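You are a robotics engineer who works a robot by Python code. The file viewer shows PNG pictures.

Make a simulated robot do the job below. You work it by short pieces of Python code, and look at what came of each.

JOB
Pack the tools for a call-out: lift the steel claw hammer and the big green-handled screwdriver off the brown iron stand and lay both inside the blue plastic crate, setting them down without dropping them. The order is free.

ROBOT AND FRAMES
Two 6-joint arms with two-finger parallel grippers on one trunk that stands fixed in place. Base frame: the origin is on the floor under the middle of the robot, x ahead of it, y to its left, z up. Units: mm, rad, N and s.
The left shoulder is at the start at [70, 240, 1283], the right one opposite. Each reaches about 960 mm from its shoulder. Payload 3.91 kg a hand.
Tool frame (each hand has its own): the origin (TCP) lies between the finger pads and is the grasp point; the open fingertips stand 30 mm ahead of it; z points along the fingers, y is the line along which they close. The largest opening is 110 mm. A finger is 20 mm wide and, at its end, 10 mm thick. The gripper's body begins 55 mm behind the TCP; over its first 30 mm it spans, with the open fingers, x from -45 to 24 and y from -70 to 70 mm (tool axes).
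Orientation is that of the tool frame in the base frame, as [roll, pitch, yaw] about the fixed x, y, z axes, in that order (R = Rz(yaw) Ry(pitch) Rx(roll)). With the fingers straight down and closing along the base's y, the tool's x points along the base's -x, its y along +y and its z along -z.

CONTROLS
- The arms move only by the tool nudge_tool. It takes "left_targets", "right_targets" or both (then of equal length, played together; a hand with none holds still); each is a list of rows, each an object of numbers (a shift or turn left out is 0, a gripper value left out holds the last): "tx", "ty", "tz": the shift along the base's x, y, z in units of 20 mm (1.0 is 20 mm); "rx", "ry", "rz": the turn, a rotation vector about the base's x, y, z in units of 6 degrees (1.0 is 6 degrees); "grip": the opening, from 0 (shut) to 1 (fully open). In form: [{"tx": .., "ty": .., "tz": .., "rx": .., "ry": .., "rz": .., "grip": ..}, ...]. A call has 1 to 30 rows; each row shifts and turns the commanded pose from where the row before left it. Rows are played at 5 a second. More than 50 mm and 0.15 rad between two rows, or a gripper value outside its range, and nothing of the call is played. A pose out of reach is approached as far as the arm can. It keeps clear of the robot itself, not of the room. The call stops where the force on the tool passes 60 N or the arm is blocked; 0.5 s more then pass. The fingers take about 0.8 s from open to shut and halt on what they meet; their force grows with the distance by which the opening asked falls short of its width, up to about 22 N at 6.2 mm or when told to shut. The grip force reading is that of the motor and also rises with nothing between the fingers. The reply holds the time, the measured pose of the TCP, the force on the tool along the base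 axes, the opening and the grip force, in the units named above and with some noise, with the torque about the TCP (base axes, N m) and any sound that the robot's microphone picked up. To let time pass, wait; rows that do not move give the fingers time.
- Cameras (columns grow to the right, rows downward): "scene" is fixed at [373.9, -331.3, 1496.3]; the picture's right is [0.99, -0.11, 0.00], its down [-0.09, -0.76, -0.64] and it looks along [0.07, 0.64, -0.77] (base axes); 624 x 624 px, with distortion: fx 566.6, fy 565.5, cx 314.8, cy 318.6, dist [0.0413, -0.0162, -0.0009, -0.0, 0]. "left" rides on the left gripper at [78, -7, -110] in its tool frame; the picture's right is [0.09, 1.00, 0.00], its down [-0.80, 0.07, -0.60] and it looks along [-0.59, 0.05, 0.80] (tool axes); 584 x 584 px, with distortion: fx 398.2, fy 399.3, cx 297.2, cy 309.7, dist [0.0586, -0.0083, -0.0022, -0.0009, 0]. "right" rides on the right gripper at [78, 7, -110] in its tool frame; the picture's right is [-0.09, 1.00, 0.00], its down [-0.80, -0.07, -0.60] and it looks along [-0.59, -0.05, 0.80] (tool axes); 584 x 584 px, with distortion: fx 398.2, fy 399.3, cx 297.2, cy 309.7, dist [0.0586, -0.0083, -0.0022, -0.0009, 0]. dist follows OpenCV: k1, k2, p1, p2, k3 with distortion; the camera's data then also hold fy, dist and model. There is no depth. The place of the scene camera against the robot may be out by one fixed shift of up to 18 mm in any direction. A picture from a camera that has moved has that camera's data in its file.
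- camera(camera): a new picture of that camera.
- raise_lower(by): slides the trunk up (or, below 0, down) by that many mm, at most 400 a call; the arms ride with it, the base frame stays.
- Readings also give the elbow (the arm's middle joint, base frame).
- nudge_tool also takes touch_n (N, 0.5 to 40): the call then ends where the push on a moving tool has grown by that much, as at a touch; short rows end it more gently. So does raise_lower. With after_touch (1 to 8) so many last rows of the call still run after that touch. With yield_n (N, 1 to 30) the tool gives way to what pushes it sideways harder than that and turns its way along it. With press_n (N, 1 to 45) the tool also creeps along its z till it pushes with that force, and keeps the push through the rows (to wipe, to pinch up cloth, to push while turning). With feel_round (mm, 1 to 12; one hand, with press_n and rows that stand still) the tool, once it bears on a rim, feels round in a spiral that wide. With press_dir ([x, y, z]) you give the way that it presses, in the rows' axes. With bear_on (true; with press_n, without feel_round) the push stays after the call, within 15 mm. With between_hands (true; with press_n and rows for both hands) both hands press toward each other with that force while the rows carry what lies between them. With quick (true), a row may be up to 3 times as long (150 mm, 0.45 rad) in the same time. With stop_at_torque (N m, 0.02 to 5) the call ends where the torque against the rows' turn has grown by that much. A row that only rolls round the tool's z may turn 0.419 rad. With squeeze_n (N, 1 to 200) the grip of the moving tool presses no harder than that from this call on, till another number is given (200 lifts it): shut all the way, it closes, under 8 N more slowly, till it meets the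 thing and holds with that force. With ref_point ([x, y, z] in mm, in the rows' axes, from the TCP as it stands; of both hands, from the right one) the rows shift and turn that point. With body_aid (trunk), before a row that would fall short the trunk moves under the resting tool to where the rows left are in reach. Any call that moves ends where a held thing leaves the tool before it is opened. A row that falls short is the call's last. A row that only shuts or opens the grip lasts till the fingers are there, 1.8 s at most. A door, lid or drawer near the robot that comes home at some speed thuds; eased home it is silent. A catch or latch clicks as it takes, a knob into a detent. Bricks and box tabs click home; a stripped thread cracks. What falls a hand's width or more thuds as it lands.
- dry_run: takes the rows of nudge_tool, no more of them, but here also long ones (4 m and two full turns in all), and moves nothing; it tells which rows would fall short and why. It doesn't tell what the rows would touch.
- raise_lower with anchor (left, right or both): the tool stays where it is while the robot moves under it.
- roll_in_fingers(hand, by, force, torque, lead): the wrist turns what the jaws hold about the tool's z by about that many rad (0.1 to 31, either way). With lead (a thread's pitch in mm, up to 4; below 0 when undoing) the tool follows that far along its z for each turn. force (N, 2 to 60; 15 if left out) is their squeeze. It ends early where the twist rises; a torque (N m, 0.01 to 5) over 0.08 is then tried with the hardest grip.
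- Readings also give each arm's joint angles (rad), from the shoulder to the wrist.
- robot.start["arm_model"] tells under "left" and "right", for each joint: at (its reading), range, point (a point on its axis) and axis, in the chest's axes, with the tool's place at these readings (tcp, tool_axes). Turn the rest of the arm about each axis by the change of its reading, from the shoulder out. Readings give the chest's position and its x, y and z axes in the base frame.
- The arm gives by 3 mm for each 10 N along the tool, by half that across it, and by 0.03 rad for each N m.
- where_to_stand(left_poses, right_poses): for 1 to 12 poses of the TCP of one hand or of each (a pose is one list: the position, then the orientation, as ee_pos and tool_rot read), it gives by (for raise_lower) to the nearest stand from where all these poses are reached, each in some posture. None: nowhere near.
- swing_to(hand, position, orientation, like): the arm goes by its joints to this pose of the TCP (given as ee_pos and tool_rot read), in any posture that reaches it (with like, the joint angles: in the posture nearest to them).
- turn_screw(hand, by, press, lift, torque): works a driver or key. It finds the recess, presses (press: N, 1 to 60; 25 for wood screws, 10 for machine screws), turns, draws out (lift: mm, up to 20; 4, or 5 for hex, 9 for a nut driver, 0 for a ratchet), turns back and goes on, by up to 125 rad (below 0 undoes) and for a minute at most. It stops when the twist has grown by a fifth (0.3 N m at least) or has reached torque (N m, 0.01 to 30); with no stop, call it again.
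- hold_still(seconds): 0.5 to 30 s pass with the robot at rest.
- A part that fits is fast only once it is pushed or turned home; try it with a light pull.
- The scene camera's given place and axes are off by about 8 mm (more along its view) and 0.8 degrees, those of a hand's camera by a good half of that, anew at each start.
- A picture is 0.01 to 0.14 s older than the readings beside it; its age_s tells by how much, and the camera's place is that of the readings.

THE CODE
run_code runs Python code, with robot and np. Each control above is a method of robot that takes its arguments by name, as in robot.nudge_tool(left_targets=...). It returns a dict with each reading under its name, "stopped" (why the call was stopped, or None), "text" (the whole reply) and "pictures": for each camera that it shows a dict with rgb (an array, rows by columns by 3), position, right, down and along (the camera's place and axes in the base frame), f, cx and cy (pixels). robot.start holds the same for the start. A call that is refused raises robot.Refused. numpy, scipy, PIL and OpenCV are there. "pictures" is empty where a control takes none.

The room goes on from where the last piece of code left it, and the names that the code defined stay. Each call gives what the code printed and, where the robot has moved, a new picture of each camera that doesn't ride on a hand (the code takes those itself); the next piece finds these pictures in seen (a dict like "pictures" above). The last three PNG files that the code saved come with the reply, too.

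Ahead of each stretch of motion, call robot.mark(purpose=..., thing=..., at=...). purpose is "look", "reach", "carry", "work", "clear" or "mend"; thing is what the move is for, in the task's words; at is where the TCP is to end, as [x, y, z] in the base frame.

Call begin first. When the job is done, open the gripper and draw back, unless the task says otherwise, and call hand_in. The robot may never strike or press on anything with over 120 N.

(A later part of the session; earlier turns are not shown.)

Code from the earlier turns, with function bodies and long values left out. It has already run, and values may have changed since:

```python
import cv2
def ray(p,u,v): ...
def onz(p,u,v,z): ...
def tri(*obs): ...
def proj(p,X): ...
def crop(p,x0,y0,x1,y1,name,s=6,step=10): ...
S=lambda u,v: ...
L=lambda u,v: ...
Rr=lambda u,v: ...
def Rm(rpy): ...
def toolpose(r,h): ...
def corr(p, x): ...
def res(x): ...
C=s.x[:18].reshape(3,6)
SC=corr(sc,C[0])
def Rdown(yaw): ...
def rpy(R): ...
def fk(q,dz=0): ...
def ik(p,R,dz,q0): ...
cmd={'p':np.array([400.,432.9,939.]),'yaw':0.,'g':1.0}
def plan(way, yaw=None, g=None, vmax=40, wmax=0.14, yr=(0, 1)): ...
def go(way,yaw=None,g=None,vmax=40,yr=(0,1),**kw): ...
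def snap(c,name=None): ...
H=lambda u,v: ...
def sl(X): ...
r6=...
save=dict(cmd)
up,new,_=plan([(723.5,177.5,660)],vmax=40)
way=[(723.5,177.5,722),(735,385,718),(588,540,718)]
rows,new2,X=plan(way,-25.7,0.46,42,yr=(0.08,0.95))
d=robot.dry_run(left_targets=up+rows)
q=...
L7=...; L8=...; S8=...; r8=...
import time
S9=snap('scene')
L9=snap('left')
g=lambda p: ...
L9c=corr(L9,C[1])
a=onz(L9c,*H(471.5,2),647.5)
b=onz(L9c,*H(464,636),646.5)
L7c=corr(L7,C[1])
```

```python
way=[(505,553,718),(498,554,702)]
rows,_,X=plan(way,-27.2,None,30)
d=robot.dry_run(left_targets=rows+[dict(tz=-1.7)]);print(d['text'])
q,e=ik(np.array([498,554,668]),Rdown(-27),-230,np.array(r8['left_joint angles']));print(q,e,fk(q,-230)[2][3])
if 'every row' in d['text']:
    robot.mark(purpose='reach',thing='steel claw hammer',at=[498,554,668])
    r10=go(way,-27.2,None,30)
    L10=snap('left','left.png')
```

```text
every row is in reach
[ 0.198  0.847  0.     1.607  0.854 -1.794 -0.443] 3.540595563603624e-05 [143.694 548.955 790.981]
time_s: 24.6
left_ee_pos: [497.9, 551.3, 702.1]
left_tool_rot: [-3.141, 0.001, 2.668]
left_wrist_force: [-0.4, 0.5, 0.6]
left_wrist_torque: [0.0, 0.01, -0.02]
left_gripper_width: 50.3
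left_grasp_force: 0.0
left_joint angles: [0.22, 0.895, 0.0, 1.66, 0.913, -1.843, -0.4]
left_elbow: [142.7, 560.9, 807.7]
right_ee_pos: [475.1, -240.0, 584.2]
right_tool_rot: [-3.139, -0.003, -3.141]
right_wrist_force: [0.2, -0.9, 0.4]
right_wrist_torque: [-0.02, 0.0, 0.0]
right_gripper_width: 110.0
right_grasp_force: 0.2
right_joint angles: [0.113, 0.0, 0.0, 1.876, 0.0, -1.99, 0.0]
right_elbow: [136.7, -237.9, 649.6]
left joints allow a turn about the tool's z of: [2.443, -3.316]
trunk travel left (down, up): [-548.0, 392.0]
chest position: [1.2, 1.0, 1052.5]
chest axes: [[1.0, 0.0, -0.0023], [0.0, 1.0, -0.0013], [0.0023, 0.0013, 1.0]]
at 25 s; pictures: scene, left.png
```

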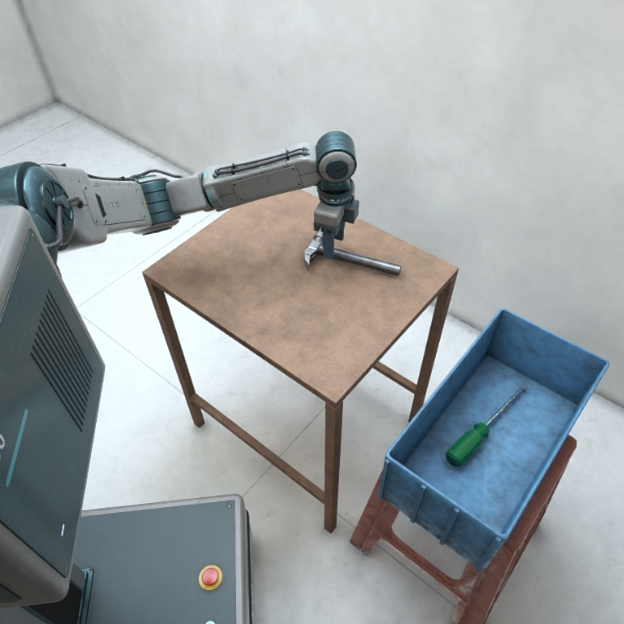

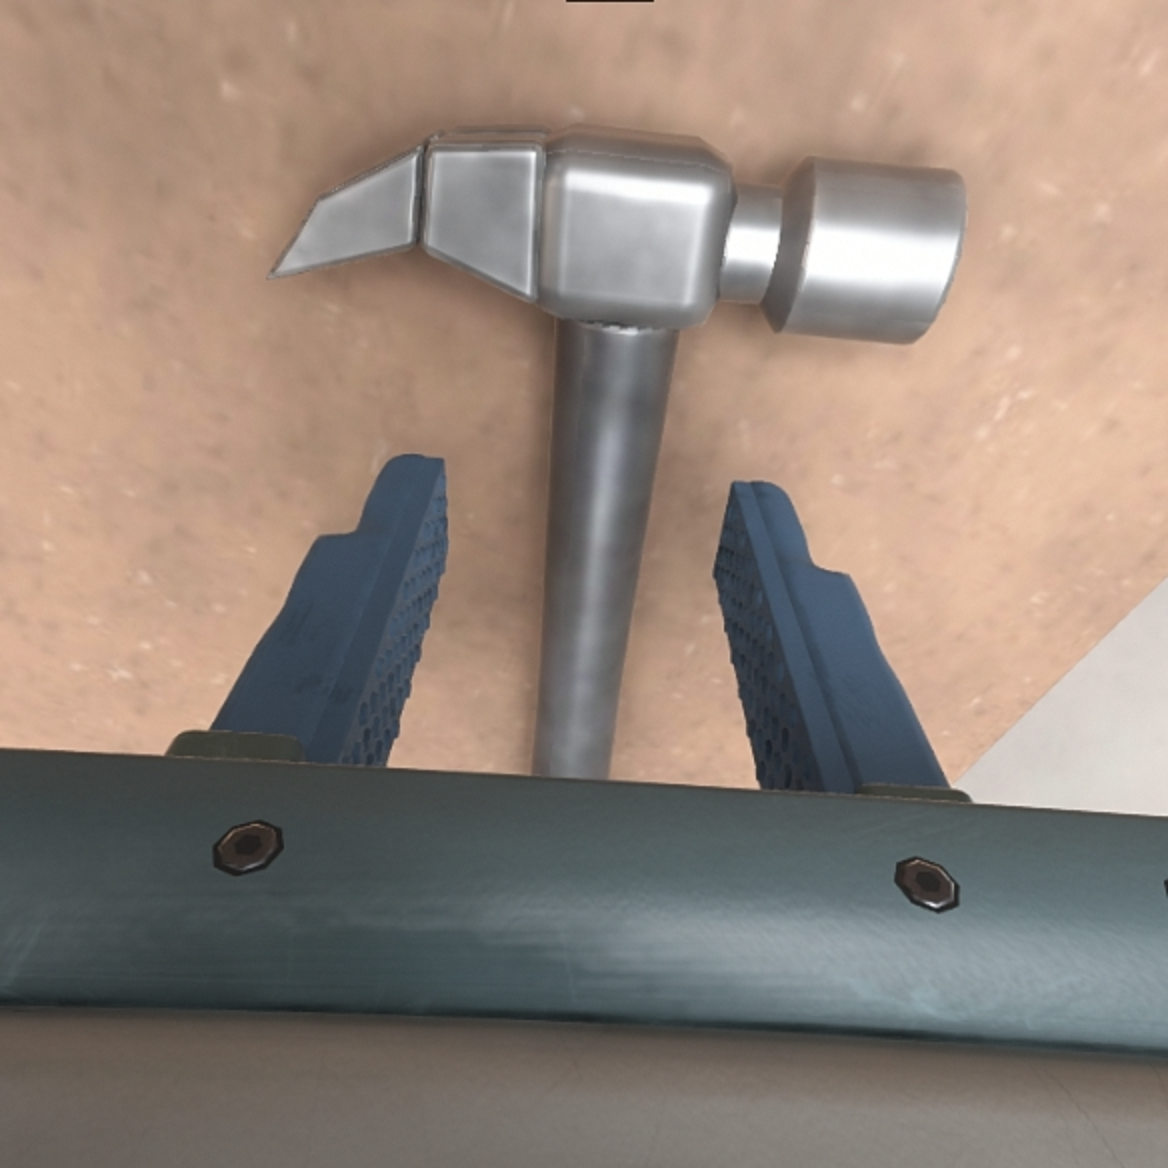

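```python
L10c=corr(L10,C[1]);t10,R10=toolpose(r10,'left')
for n,uv,z in [('head',(630,235),663),('neck',(616,335),649),('h2',(571,775),648),('claw',(270,277),660),('face',(955,250),650)]:
    X=onz(L10c,*H(*uv),z);print(n,X,R10.T@(X-t10))
print('head tri',tri((L10c,*H(630,235)),(SC,314.5,243)),'claw',tri((L10c,*H(270,277)),(SC,308.6,264.5)))
# stand height from texture matches between the last two hand pictures
sift=cv2.SIFT_create(contrastThreshold=0.005)
ka,da=sift.detectAndCompute(g(L9).astype(np.uint8),None);kb,db=sift.detectAndCompute(g(L10).astype(np.uint8),None)
Z=[]
for m,n in cv2.BFMatcher().knnMatch(da,db,k=2):
    if m.distance<0.8*n.distance and np.linalg.norm(np.subtract(ka[m.queryIdx].pt,kb[m.trainIdx].pt))>40:
        X,e=tri((L9c,*ka[m.queryIdx].pt),(L10c,*kb[m.trainIdx].pt))
        if e[0]<2 and 600<X[2]<680: Z.append(X[2])
print(np.sort(Z))
```

```text
head [458.421 575.528 663.   ] [46.223  3.579 39.052]
neck [475.876 566.755 649.   ] [26.702  3.74  53.071]
h2 [583.395 511.568 648.   ] [-94.152   3.666  54.192]
claw [442.989 518.224 660.   ] [ 33.824 -54.455  42.098]
face [484.957 626.069 650.   ] [45.672 60.667 52.018]
head tri (array([458.7, 575.6, 664.1]), [0.5, 0.5]) claw (array([442. , 517.8, 658.9]), [1.0, 1.0])
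[637.5 638.  638.5 638.6 638.8 638.8 638.9 638.9 638.9 639.  639.  639.
 639.1 639.1 639.1 639.1 639.1 639.1 639.1 639.1 639.1 639.1 639.2 639.2
 639.2 639.2 639.2 639.2 639.3 639.3 639.3 639.3 639.3 639.3 639.3 639.4
 639.4 639.4 639.4 639.5 639.6 639.6 639.6 639.6 639.6 639.7 640.3 662. ]
at 25 s; pictures: none, as the robot has not moved
```

```python
robot.mark(purpose='reach',thing='steel claw hammer',at=[496.5,556,670])
r11=go([(496.5,556.5,690),(496.5,556.5,670)],None,None,12,touch_n=4)
r12=robot.nudge_tool(left_targets=[dict(grip=0.0)]);cmd['g']=0;print(r12['text'])
L12=snap('left','left.png')
```

```text
time_s: 26.3
left_ee_pos: [494.9, 553.9, 670.2]
left_tool_rot: [-3.141, 0.001, 2.668]
left_wrist_force: [0.5, -0.7, 1.0]
left_wrist_torque: [0.09, -0.07, -0.02]
left_gripper_width: 50.3
left_grasp_force: 0.0
left_joint angles: [0.187, 0.867, 0.0, 1.621, 0.874, -1.789, -0.433]
left_elbow: [140.1, 553.8, 799.1]
right_ee_pos: [474.9, -240.0, 584.4]
right_tool_rot: [-3.139, -0.003, -3.141]
right_wrist_force: [0.2, 0.7, -0.2]
right_wrist_torque: [0.01, -0.04, 0.03]
right_gripper_width: 110.0
right_grasp_force: 0.1
right_joint angles: [0.112, 0.002, 0.0, 1.876, 0.0, -1.99, 0.0]
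right_elbow: [136.7, -237.9, 649.6]
left joints allow a turn about the tool's z of: [2.443, -3.316]
trunk travel left (down, up): [-548.0, 392.0]
chest position: [1.0, 0.9, 1052.6]
chest axes: [[1.0, 0.0, -0.002], [0.0, 1.0, -0.0012], [0.002, 0.0012, 1.0]]
time_s: 27.2
left_ee_pos: [495.4, 554.2, 670.2]
left_tool_rot: [3.141, 0.001, 2.668]
left_wrist_force: [0.9, 1.7, 3.9]
left_mean force: [-0.26, -0.02, 4.23]
left_wrist_torque: [0.07, -0.02, 0.0]
left_gripper_width: 22.0
left_grasp_force: 21.9
left_joint angles: [0.188, 0.866, 0.0, 1.62, 0.871, -1.789, -0.435]
left_elbow: [139.6, 553.5, 797.6]
right_ee_pos: [474.9, -240.0, 584.3]
right_tool_rot: [-3.139, -0.003, -3.141]
right_wrist_force: [0.4, 0.5, 0.2]
right_mean force: [0.29, 0.04, -0.15]
right_wrist_torque: [0.0, -0.02, 0.03]
right_gripper_width: 110.0
right_grasp_force: 0.1
right_joint angles: [0.113, 0.0, 0.0, 1.876, 0.0, -1.99, 0.0]
right_elbow: [136.7, -237.9, 649.6]
left joints allow a turn about the tool's z of: [2.443, -3.316]
trunk travel left (down, up): [-548.0, 392.0]
chest position: [1.5, 1.3, 1052.6]
chest axes: [[1.0, 0.0, -0.0018], [0.0, 1.0, -0.0009], [0.0018, 0.0009, 1.0]]
at 27 s; pictures: scene, left.png
```

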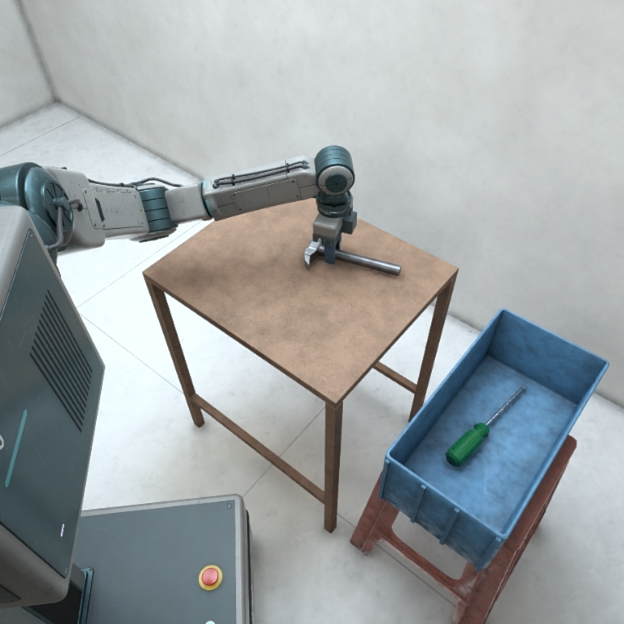

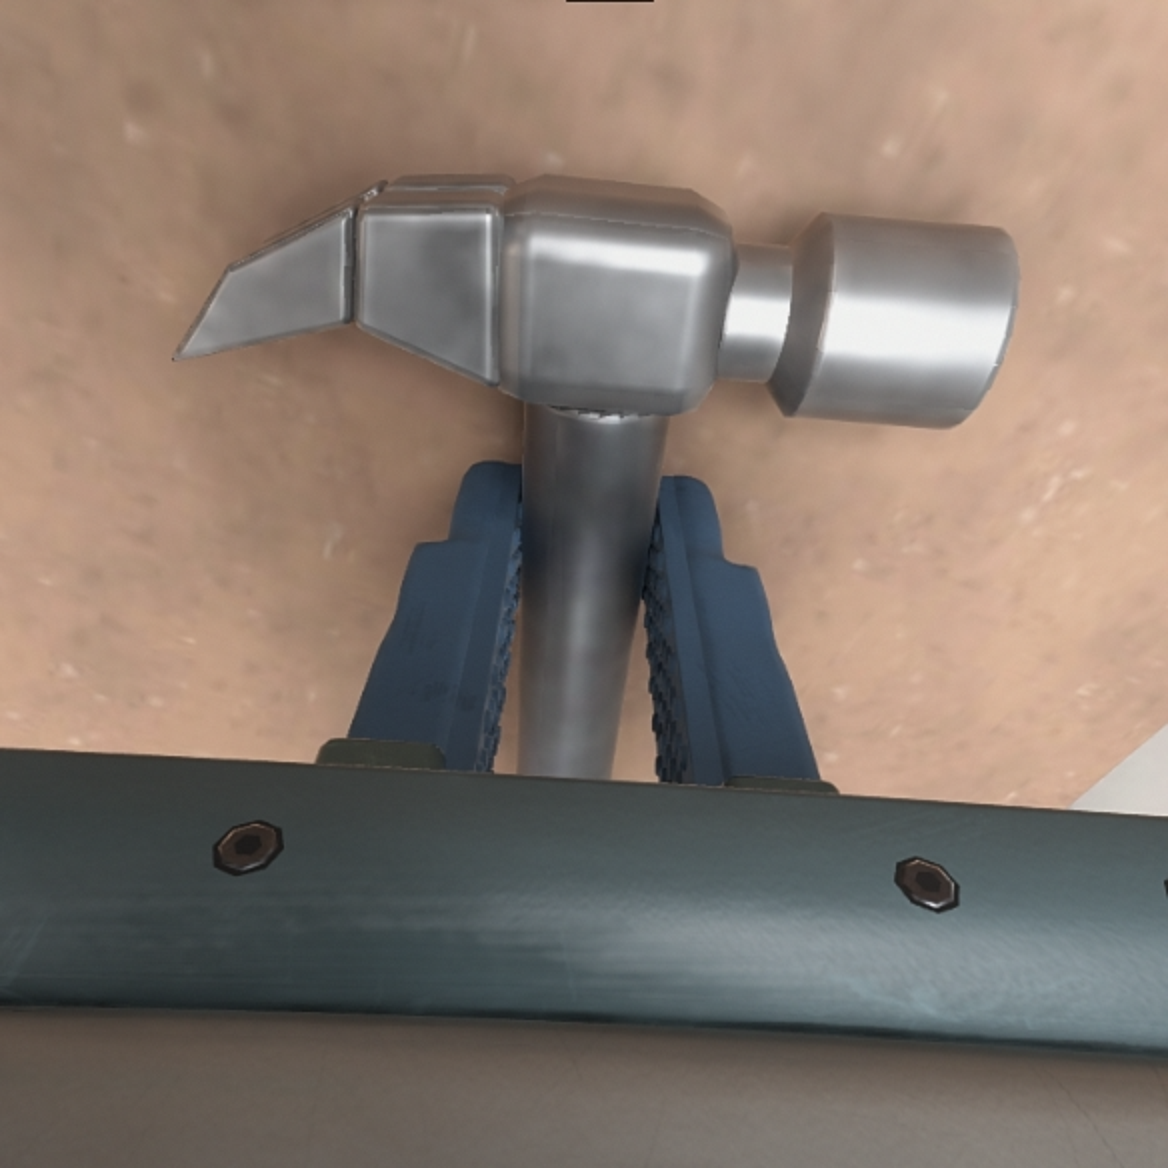

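```python
robot.mark(purpose='carry',thing='steel claw hammer',at=[712,100,496])
r13=go([(496.5,556.5,695),(503,553,710)],None,None,14)
L13=snap('left','left.png');S13=snap('scene');crop(S13,280,180,430,300,'a.png',8)
```

```text
time_s: 28.5
left_ee_pos: [503.7, 553.3, 708.5]
left_tool_rot: [-3.141, -0.003, 2.668]
left_wrist_force: [0.1, 0.0, -5.4]
left_wrist_torque: [0.05, 0.08, 0.01]
left_gripper_width: 22.0
left_grasp_force: 22.2
left_joint angles: [0.25, 0.888, 0.0, 1.651, 0.904, -1.871, -0.408]
left_elbow: [152.6, 558.3, 806.3]
right_ee_pos: [475.1, -239.8, 584.3]
right_tool_rot: [-3.137, -0.003, -3.141]
right_wrist_force: [-0.1, -0.1, 0.2]
right_wrist_torque: [0.0, -0.01, 0.01]
right_gripper_width: 110.0
right_grasp_force: 0.1
right_joint angles: [0.112, 0.002, 0.0, 1.878, 0.0, -1.99, 0.0]
right_elbow: [135.3, -240.7, 647.0]
left joints allow a turn about the tool's z of: [2.443, -3.316]
trunk travel left (down, up): [-548.0, 392.0]
chest position: [2.3, 1.3, 1052.8]
chest axes: [[1.0, 0.0, -0.0028], [0.0, 1.0, -0.0018], [0.0028, 0.0018, 1.0]]
at 28 s; pictures: scene, left.png, a.png
```

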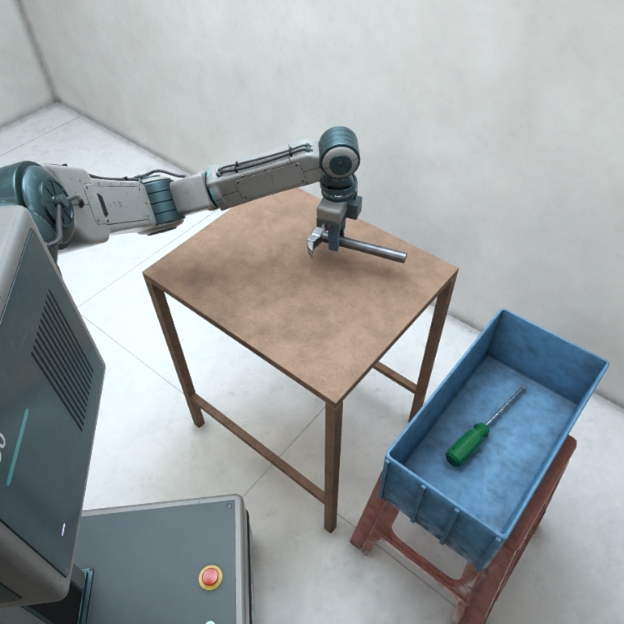

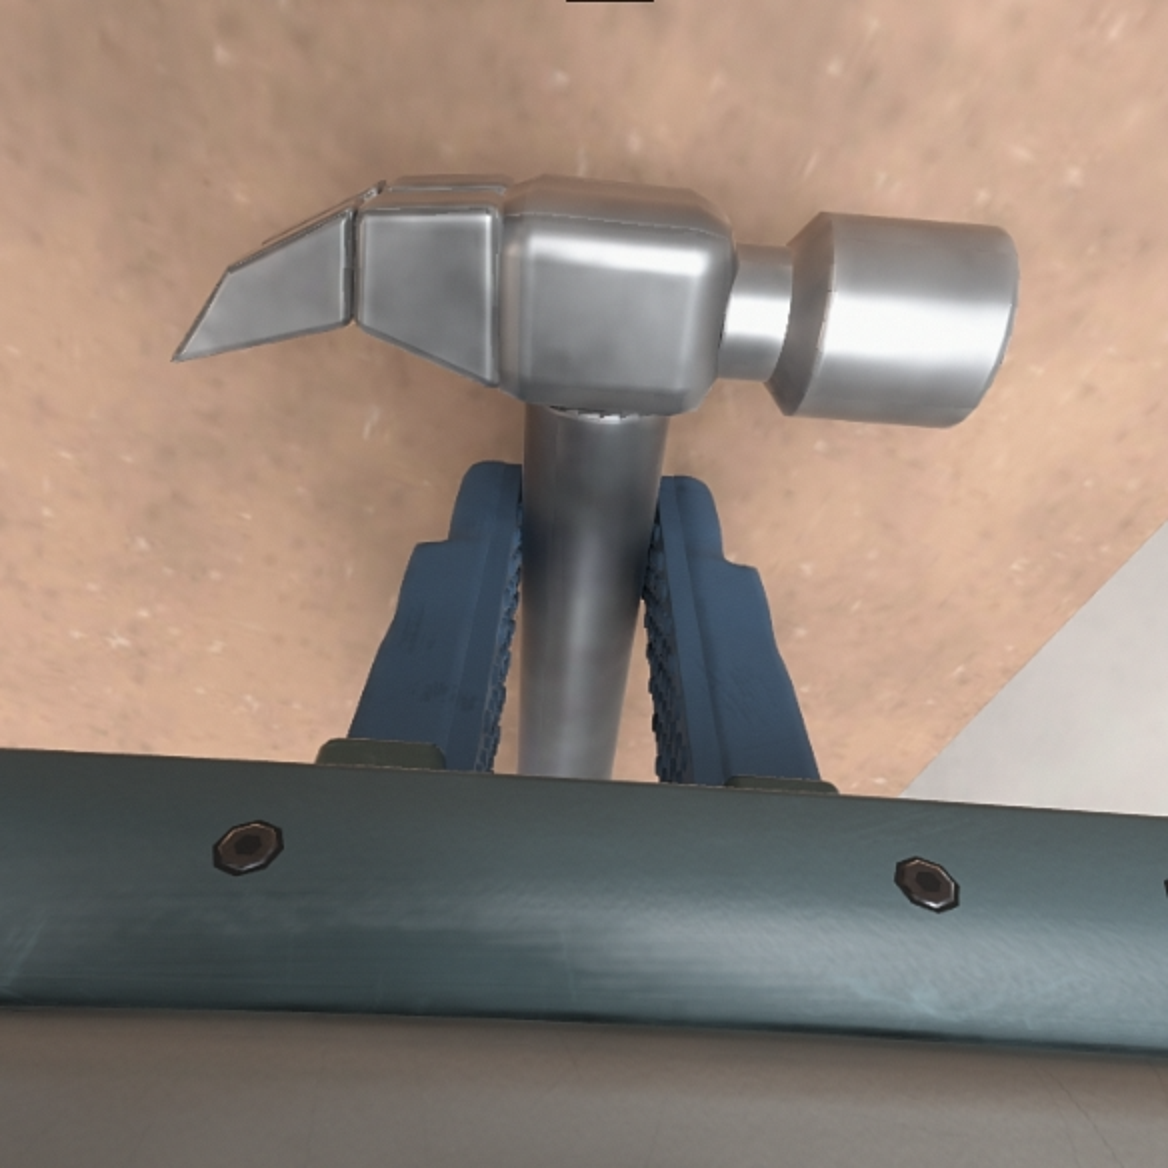

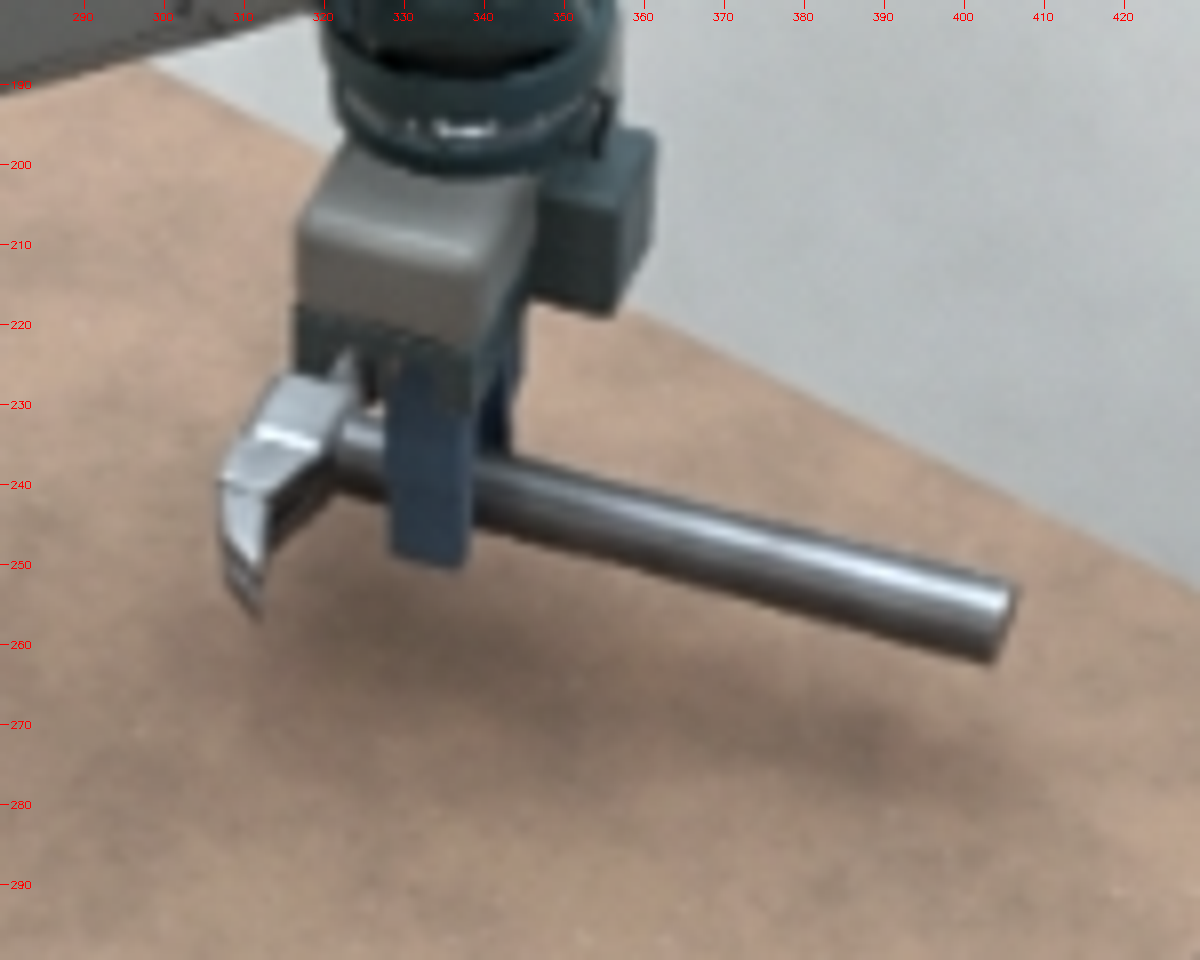

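```python
way=[(700,480,720),(738,270,716),(716,101,685)]
rows,_,X=plan(way,40,None,36,yr=(0.05,0.95))
d=robot.dry_run(left_targets=rows+[dict(tz=-2.4)]*4);print(len(rows),d['text']);print(X.round())
if 'every row' in d['text']:
    robot.mark(purpose='carry',thing='steel claw hammer',at=[716,101,496])
    r14=go(way,40,None,36,yr=(0.05,0.95))
    L14=snap('left','left.png');S14=snap('scene','scene.png')
```

```text
17 every row is in reach
[[503. 553. 710.]
 [516. 548. 711.]
 [542. 536. 712.]
 [572. 518. 713.]
 [600. 497. 714.]
 [626. 472. 715.]
 [648. 445. 715.]
 [667. 415. 715.]
 [683. 384. 714.]
 [696. 351. 712.]
 [706. 317. 710.]
 [713. 282. 708.]
 [718. 248. 705.]
 [721. 213. 701.]
 [721. 178. 697.]
 [720. 143. 692.]
 [718. 115. 687.]
 [716. 101. 685.]]
time_s: 32.8
left_ee_pos: [713.4, 96.9, 685.8]
left_tool_rot: [3.14, -0.006, -2.444]
left_wrist_force: [-0.7, -0.1, -6.0]
left_wrist_torque: [-0.02, 0.05, -0.03]
left_gripper_width: 22.0
left_grasp_force: 22.0
left_joint angles: [0.789, -0.241, 0.0, 1.087, -0.173, -1.885, 0.815]
left_elbow: [369.3, 143.7, 786.0]
right_ee_pos: [474.1, -240.9, 583.8]
right_tool_rot: [-3.14, -0.003, -3.141]
right_wrist_force: [-1.2, 0.4, -0.5]
right_wrist_torque: [0.02, 0.02, -0.02]
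right_gripper_width: 110.0
right_grasp_force: 0.0
right_joint angles: [0.112, 0.0, 0.0, 1.88, -0.002, -1.99, 0.0]
right_elbow: [135.9, -237.7, 650.3]
left joints allow a turn about the tool's z of: [3.84, -2.094]
trunk travel left (down, up): [-548.0, 392.0]
chest position: [4.6, -0.0, 1050.8]
chest axes: [[1.0, -0.0001, -0.0038], [0.0001, 1.0, 0.0003], [0.0038, -0.0003, 1.0]]
at 33 s; pictures: scene, left.png, scene.png
```

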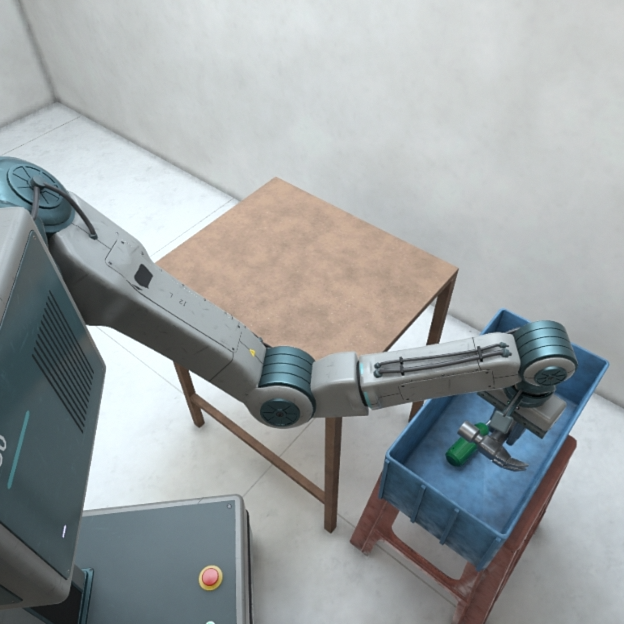

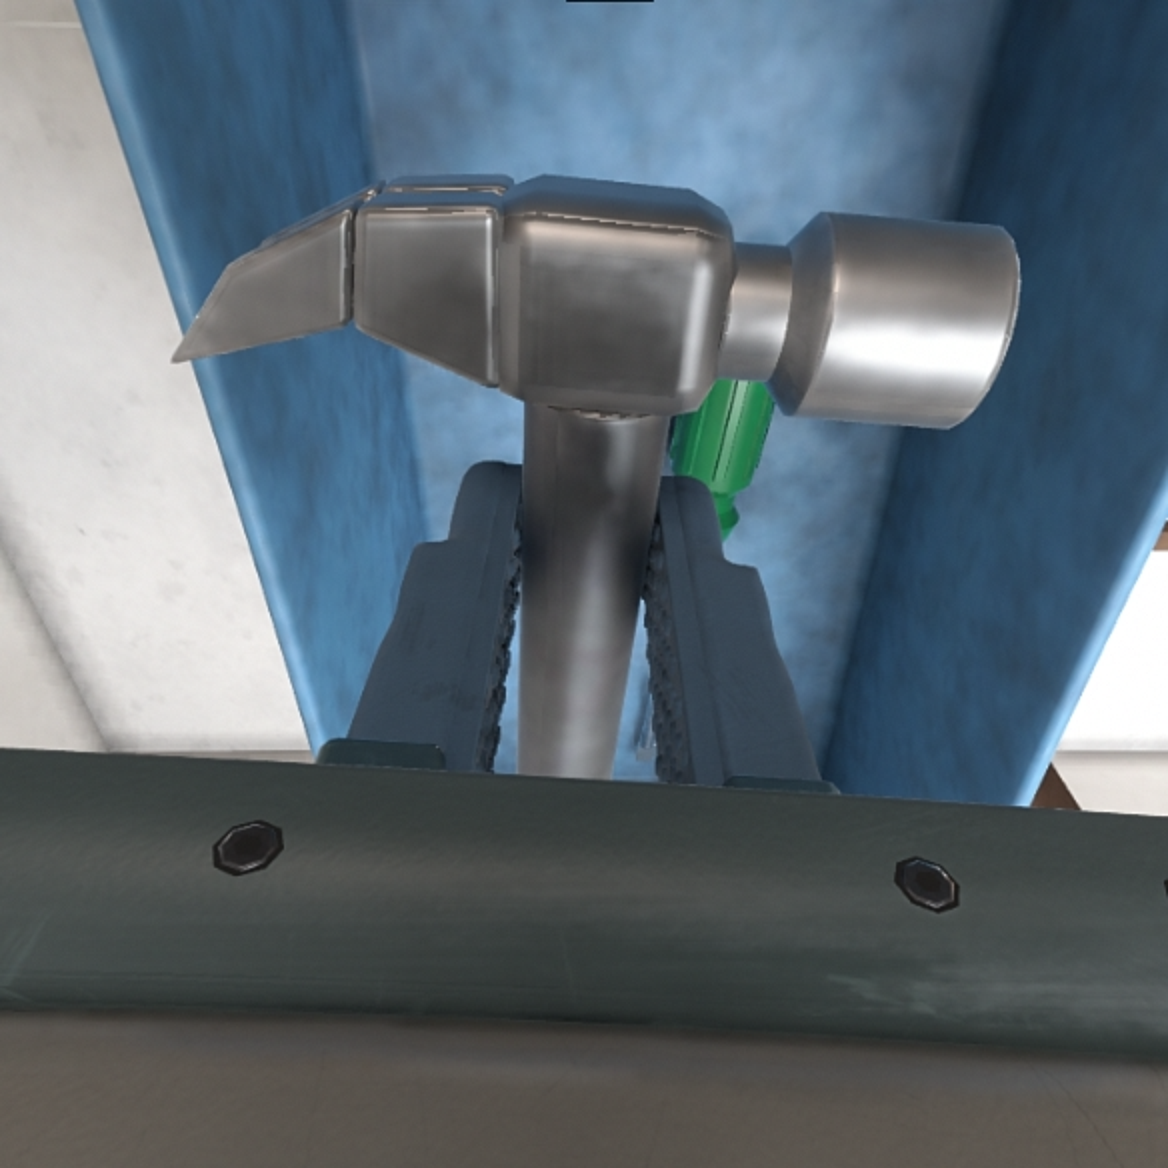

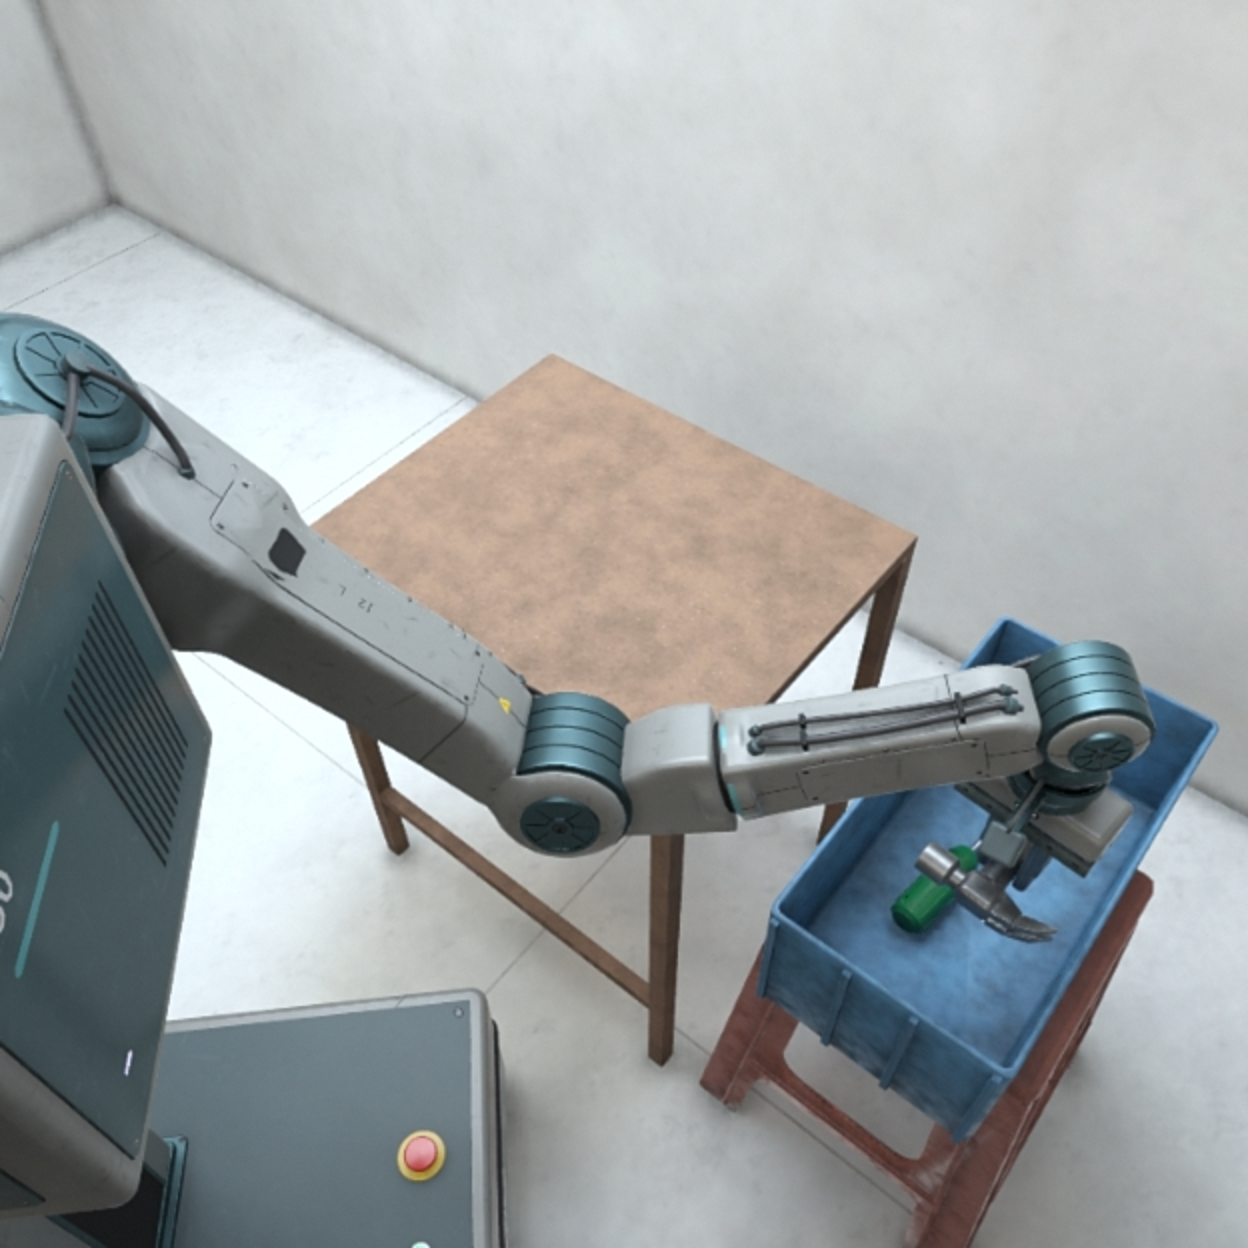

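```python
L14c=corr(L14,C[1]);t14,R14=toolpose(r14,'left')
print('tcp',sl(t14))
print('rimL',[sl(onz(L14c,*H(*uv),618))[:2] for uv in [(75,2),(311,755)]])
print('floorL',[sl(onz(L14c,*H(*uv),462))[:2] for uv in [(349,2),(428,520)]])
print('claw',sl(onz(L14c,*H(173,361),675)),'face edge',sl(onz(L14c,*H(955,428),665)))
print('sd',sl(onz(L14c,*H(676,420),479)),sl(onz(L14c,*H(770,430),479)))
print('cam rear',[sl(onz(SC,*H(994,861),z)) for z in (795,805,815)])
print('body corner',[sl(onz(SC,*H(1086,875),z)) for z in (741,)])
```

```text
tcp [-79.7 -25.1 685.8]
rimL [array([-150.4, -109.1]), array([  22.6, -109.6])]
floorL [array([-152.3, -102. ]), array([  30.9, -102.1])]
claw [-112.7  -83.2  675. ] face edge [-98.7  31.8 665. ]
sd [-23.9   7.6 479. ] [-19.4  45.9 479. ]
cam rear [array([-165.6,  -27.6,  795. ]), array([-172. ,  -28.4,  805. ]), array([-178.5,  -29.1,  815. ])]
body corner [array([-99.1, -80.3, 741. ])]
at 33 s; pictures: none, as the robot has not moved
```

```python
robot.mark(purpose='carry',thing='steel claw hammer',at=[716,101,496])
r15=go([(716,101,510)],None,None,28)
if not r15['stopped']:
    r16=robot.nudge_tool(left_targets=[dict(tz=-0.15)]*2+[dict(tz=-0.1)]*10,touch_n=6);print(r16['text'])
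L16=snap('left','left.png')
```

```text
time_s: 34.9
left_ee_pos: [715.9, 101.2, 508.6]
left_tool_rot: [-3.139, -0.004, -2.444]
left_wrist_force: [-0.5, -0.4, -5.4]
left_wrist_torque: [-0.05, 0.05, 0.02]
left_gripper_width: 22.0
left_grasp_force: 22.2
left_joint angles: [0.777, -0.194, 0.0, 0.62, -0.136, -1.405, 0.857]
left_elbow: [364.2, 158.5, 779.2]
right_ee_pos: [474.1, -240.8, 583.8]
right_tool_rot: [-3.139, -0.003, -3.141]
right_wrist_force: [0.3, 0.0, 0.8]
right_wrist_torque: [-0.03, -0.03, -0.02]
right_gripper_width: 110.0
right_grasp_force: 0.0
right_joint angles: [0.112, 0.0, 0.0, 1.881, -0.002, -1.99, 0.0]
right_elbow: [135.9, -237.7, 650.3]
left joints allow a turn about the tool's z of: [3.84, -2.094]
trunk travel left (down, up): [-548.0, 392.0]
chest position: [4.7, 0.1, 1050.8]
chest axes: [[1.0, 0.0, -0.0039], [0.0, 1.0, 0.0003], [0.0039, -0.0003, 1.0]]
time_s: 37.3
left_ee_pos: [715.1, 100.3, 495.9]
left_tool_rot: [-3.141, 0.002, -2.442]
left_wrist_force: [0.2, 1.7, -3.8]
left_wrist_torque: [0.0, 0.01, 0.0]
left_gripper_width: 22.0
left_grasp_force: 22.0
left_joint angles: [0.791, -0.194, 0.0, 0.559, -0.141, -1.356, 0.866]
left_elbow: [366.7, 160.6, 785.0]
right_ee_pos: [474.1, -240.9, 583.9]
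right_tool_rot: [-3.14, -0.003, -3.141]
right_wrist_force: [-0.2, 0.3, -0.8]
right_wrist_torque: [-0.02, -0.01, 0.0]
right_gripper_width: 110.0
right_grasp_force: 0.0
right_joint angles: [0.112, 0.0, 0.0, 1.88, -0.002, -1.99, 0.0]
right_elbow: [135.9, -237.7, 650.3]
left joints allow a turn about the tool's z of: [3.84, -2.094]
trunk travel left (down, up): [-548.0, 392.0]
chest position: [4.3, 0.1, 1050.7]
chest axes: [[1.0, 0.0, -0.0035], [0.0, 1.0, 0.0003], [0.0035, -0.0003, 1.0]]
stopped in row 9 (left hand): the force on the tool changed by as much as was asked; the commanded pose now lies on the row's line, as far along as the tool got
at 37 s; pictures: scene, left.png
```

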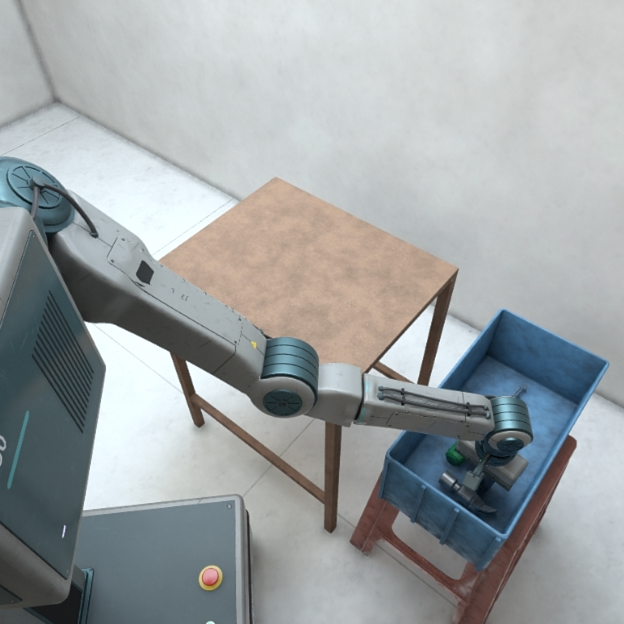

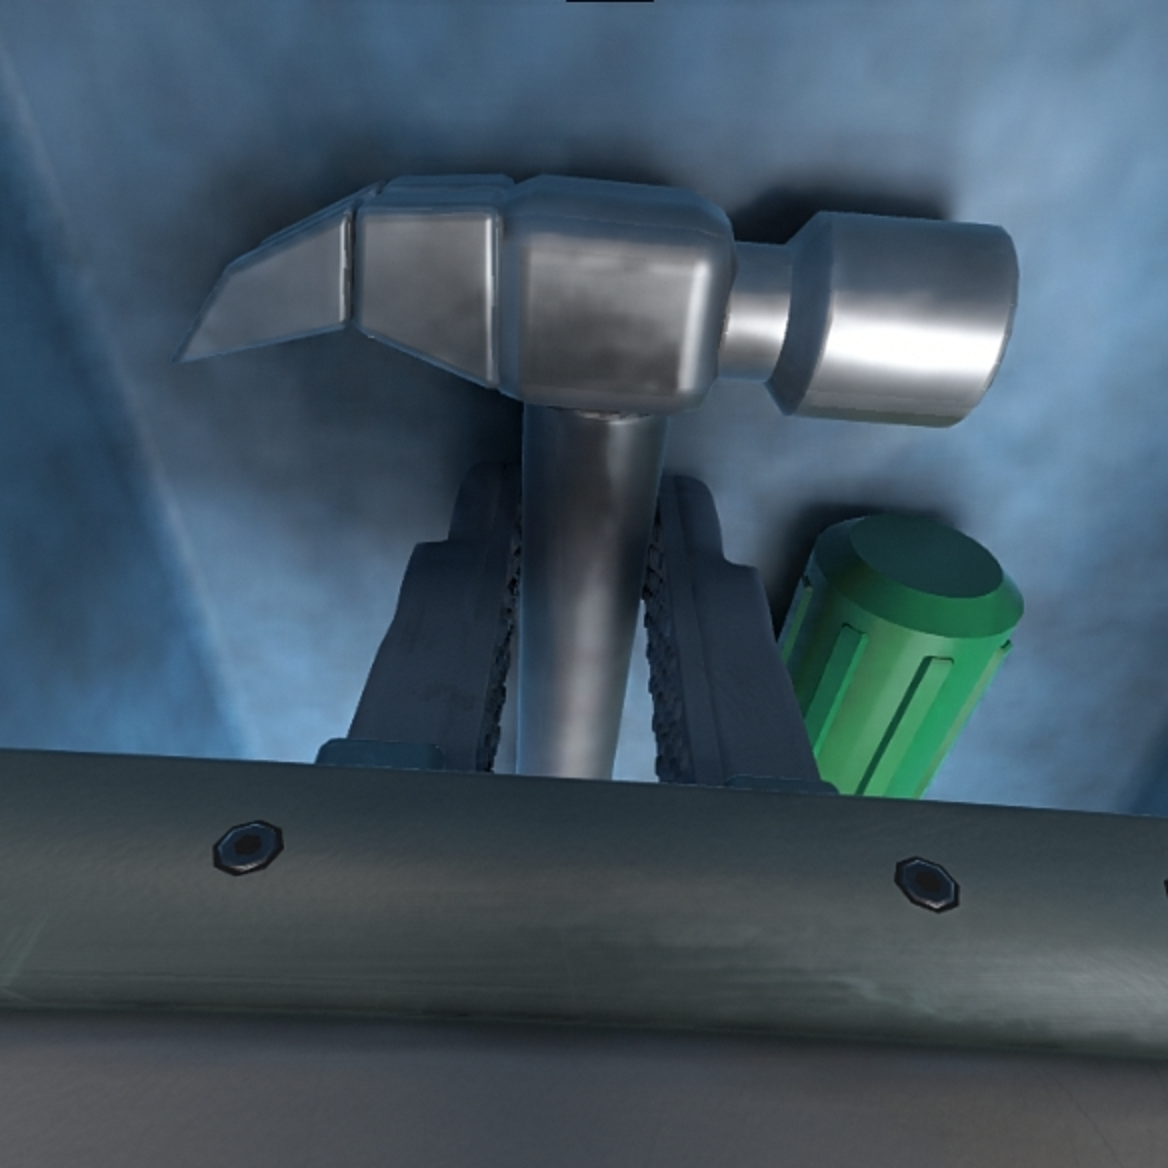

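```python
cmd['p']=np.array([716,101,496.]);cmd['g']=0.32
rows,new,X=plan([(716,101,710)],vmax=38)
for r_,x in zip(rows,X[1:]): r_['grip']=float(np.interp(x[2],[570,705],[0.32,1.0]))
d=robot.dry_run(left_targets=rows);print(d['text'])
if 'every row' in d['text']:
    robot.mark(purpose='clear',thing='steel claw hammer',at=[716,101,710])
    r17=robot.nudge_tool(left_targets=[dict(grip=0.32)]+rows);cmd.update(new);print(r17['text'])
    L17=snap('left','left.png');S17=snap('scene','scene.png');R17=snap('right','right.png')
```

```text
every row is in reach
time_s: 40.2
left_ee_pos: [714.1, 101.5, 710.3]
left_tool_rot: [3.139, -0.002, -2.443]
left_wrist_force: [0.1, 0.2, 0.0]
left_wrist_torque: [-0.01, 0.04, 0.0]
left_gripper_width: 109.7
left_grasp_force: 0.0
left_joint angles: [0.81, -0.239, 0.0, 1.117, -0.176, -1.936, 0.81]
left_elbow: [371.8, 145.7, 796.2]
right_ee_pos: [473.9, -240.9, 584.0]
right_tool_rot: [-3.14, -0.003, -3.141]
right_wrist_force: [-0.3, -0.3, 0.4]
right_wrist_torque: [0.02, -0.01, 0.02]
right_gripper_width: 110.0
right_grasp_force: 0.0
right_joint angles: [0.112, 0.0, 0.0, 1.88, -0.002, -1.99, 0.0]
right_elbow: [135.9, -237.7, 650.3]
left joints allow a turn about the tool's z of: [3.665, -2.094]
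trunk travel left (down, up): [-548.0, 392.0]
chest position: [2.7, -1.0, 1052.1]
chest axes: [[1.0, 0.0, -0.0031], [0.0, 1.0, 0.0005], [0.0031, -0.0005, 1.0]]
at 40 s; pictures: scene, left.png, scene.png, right.png
```

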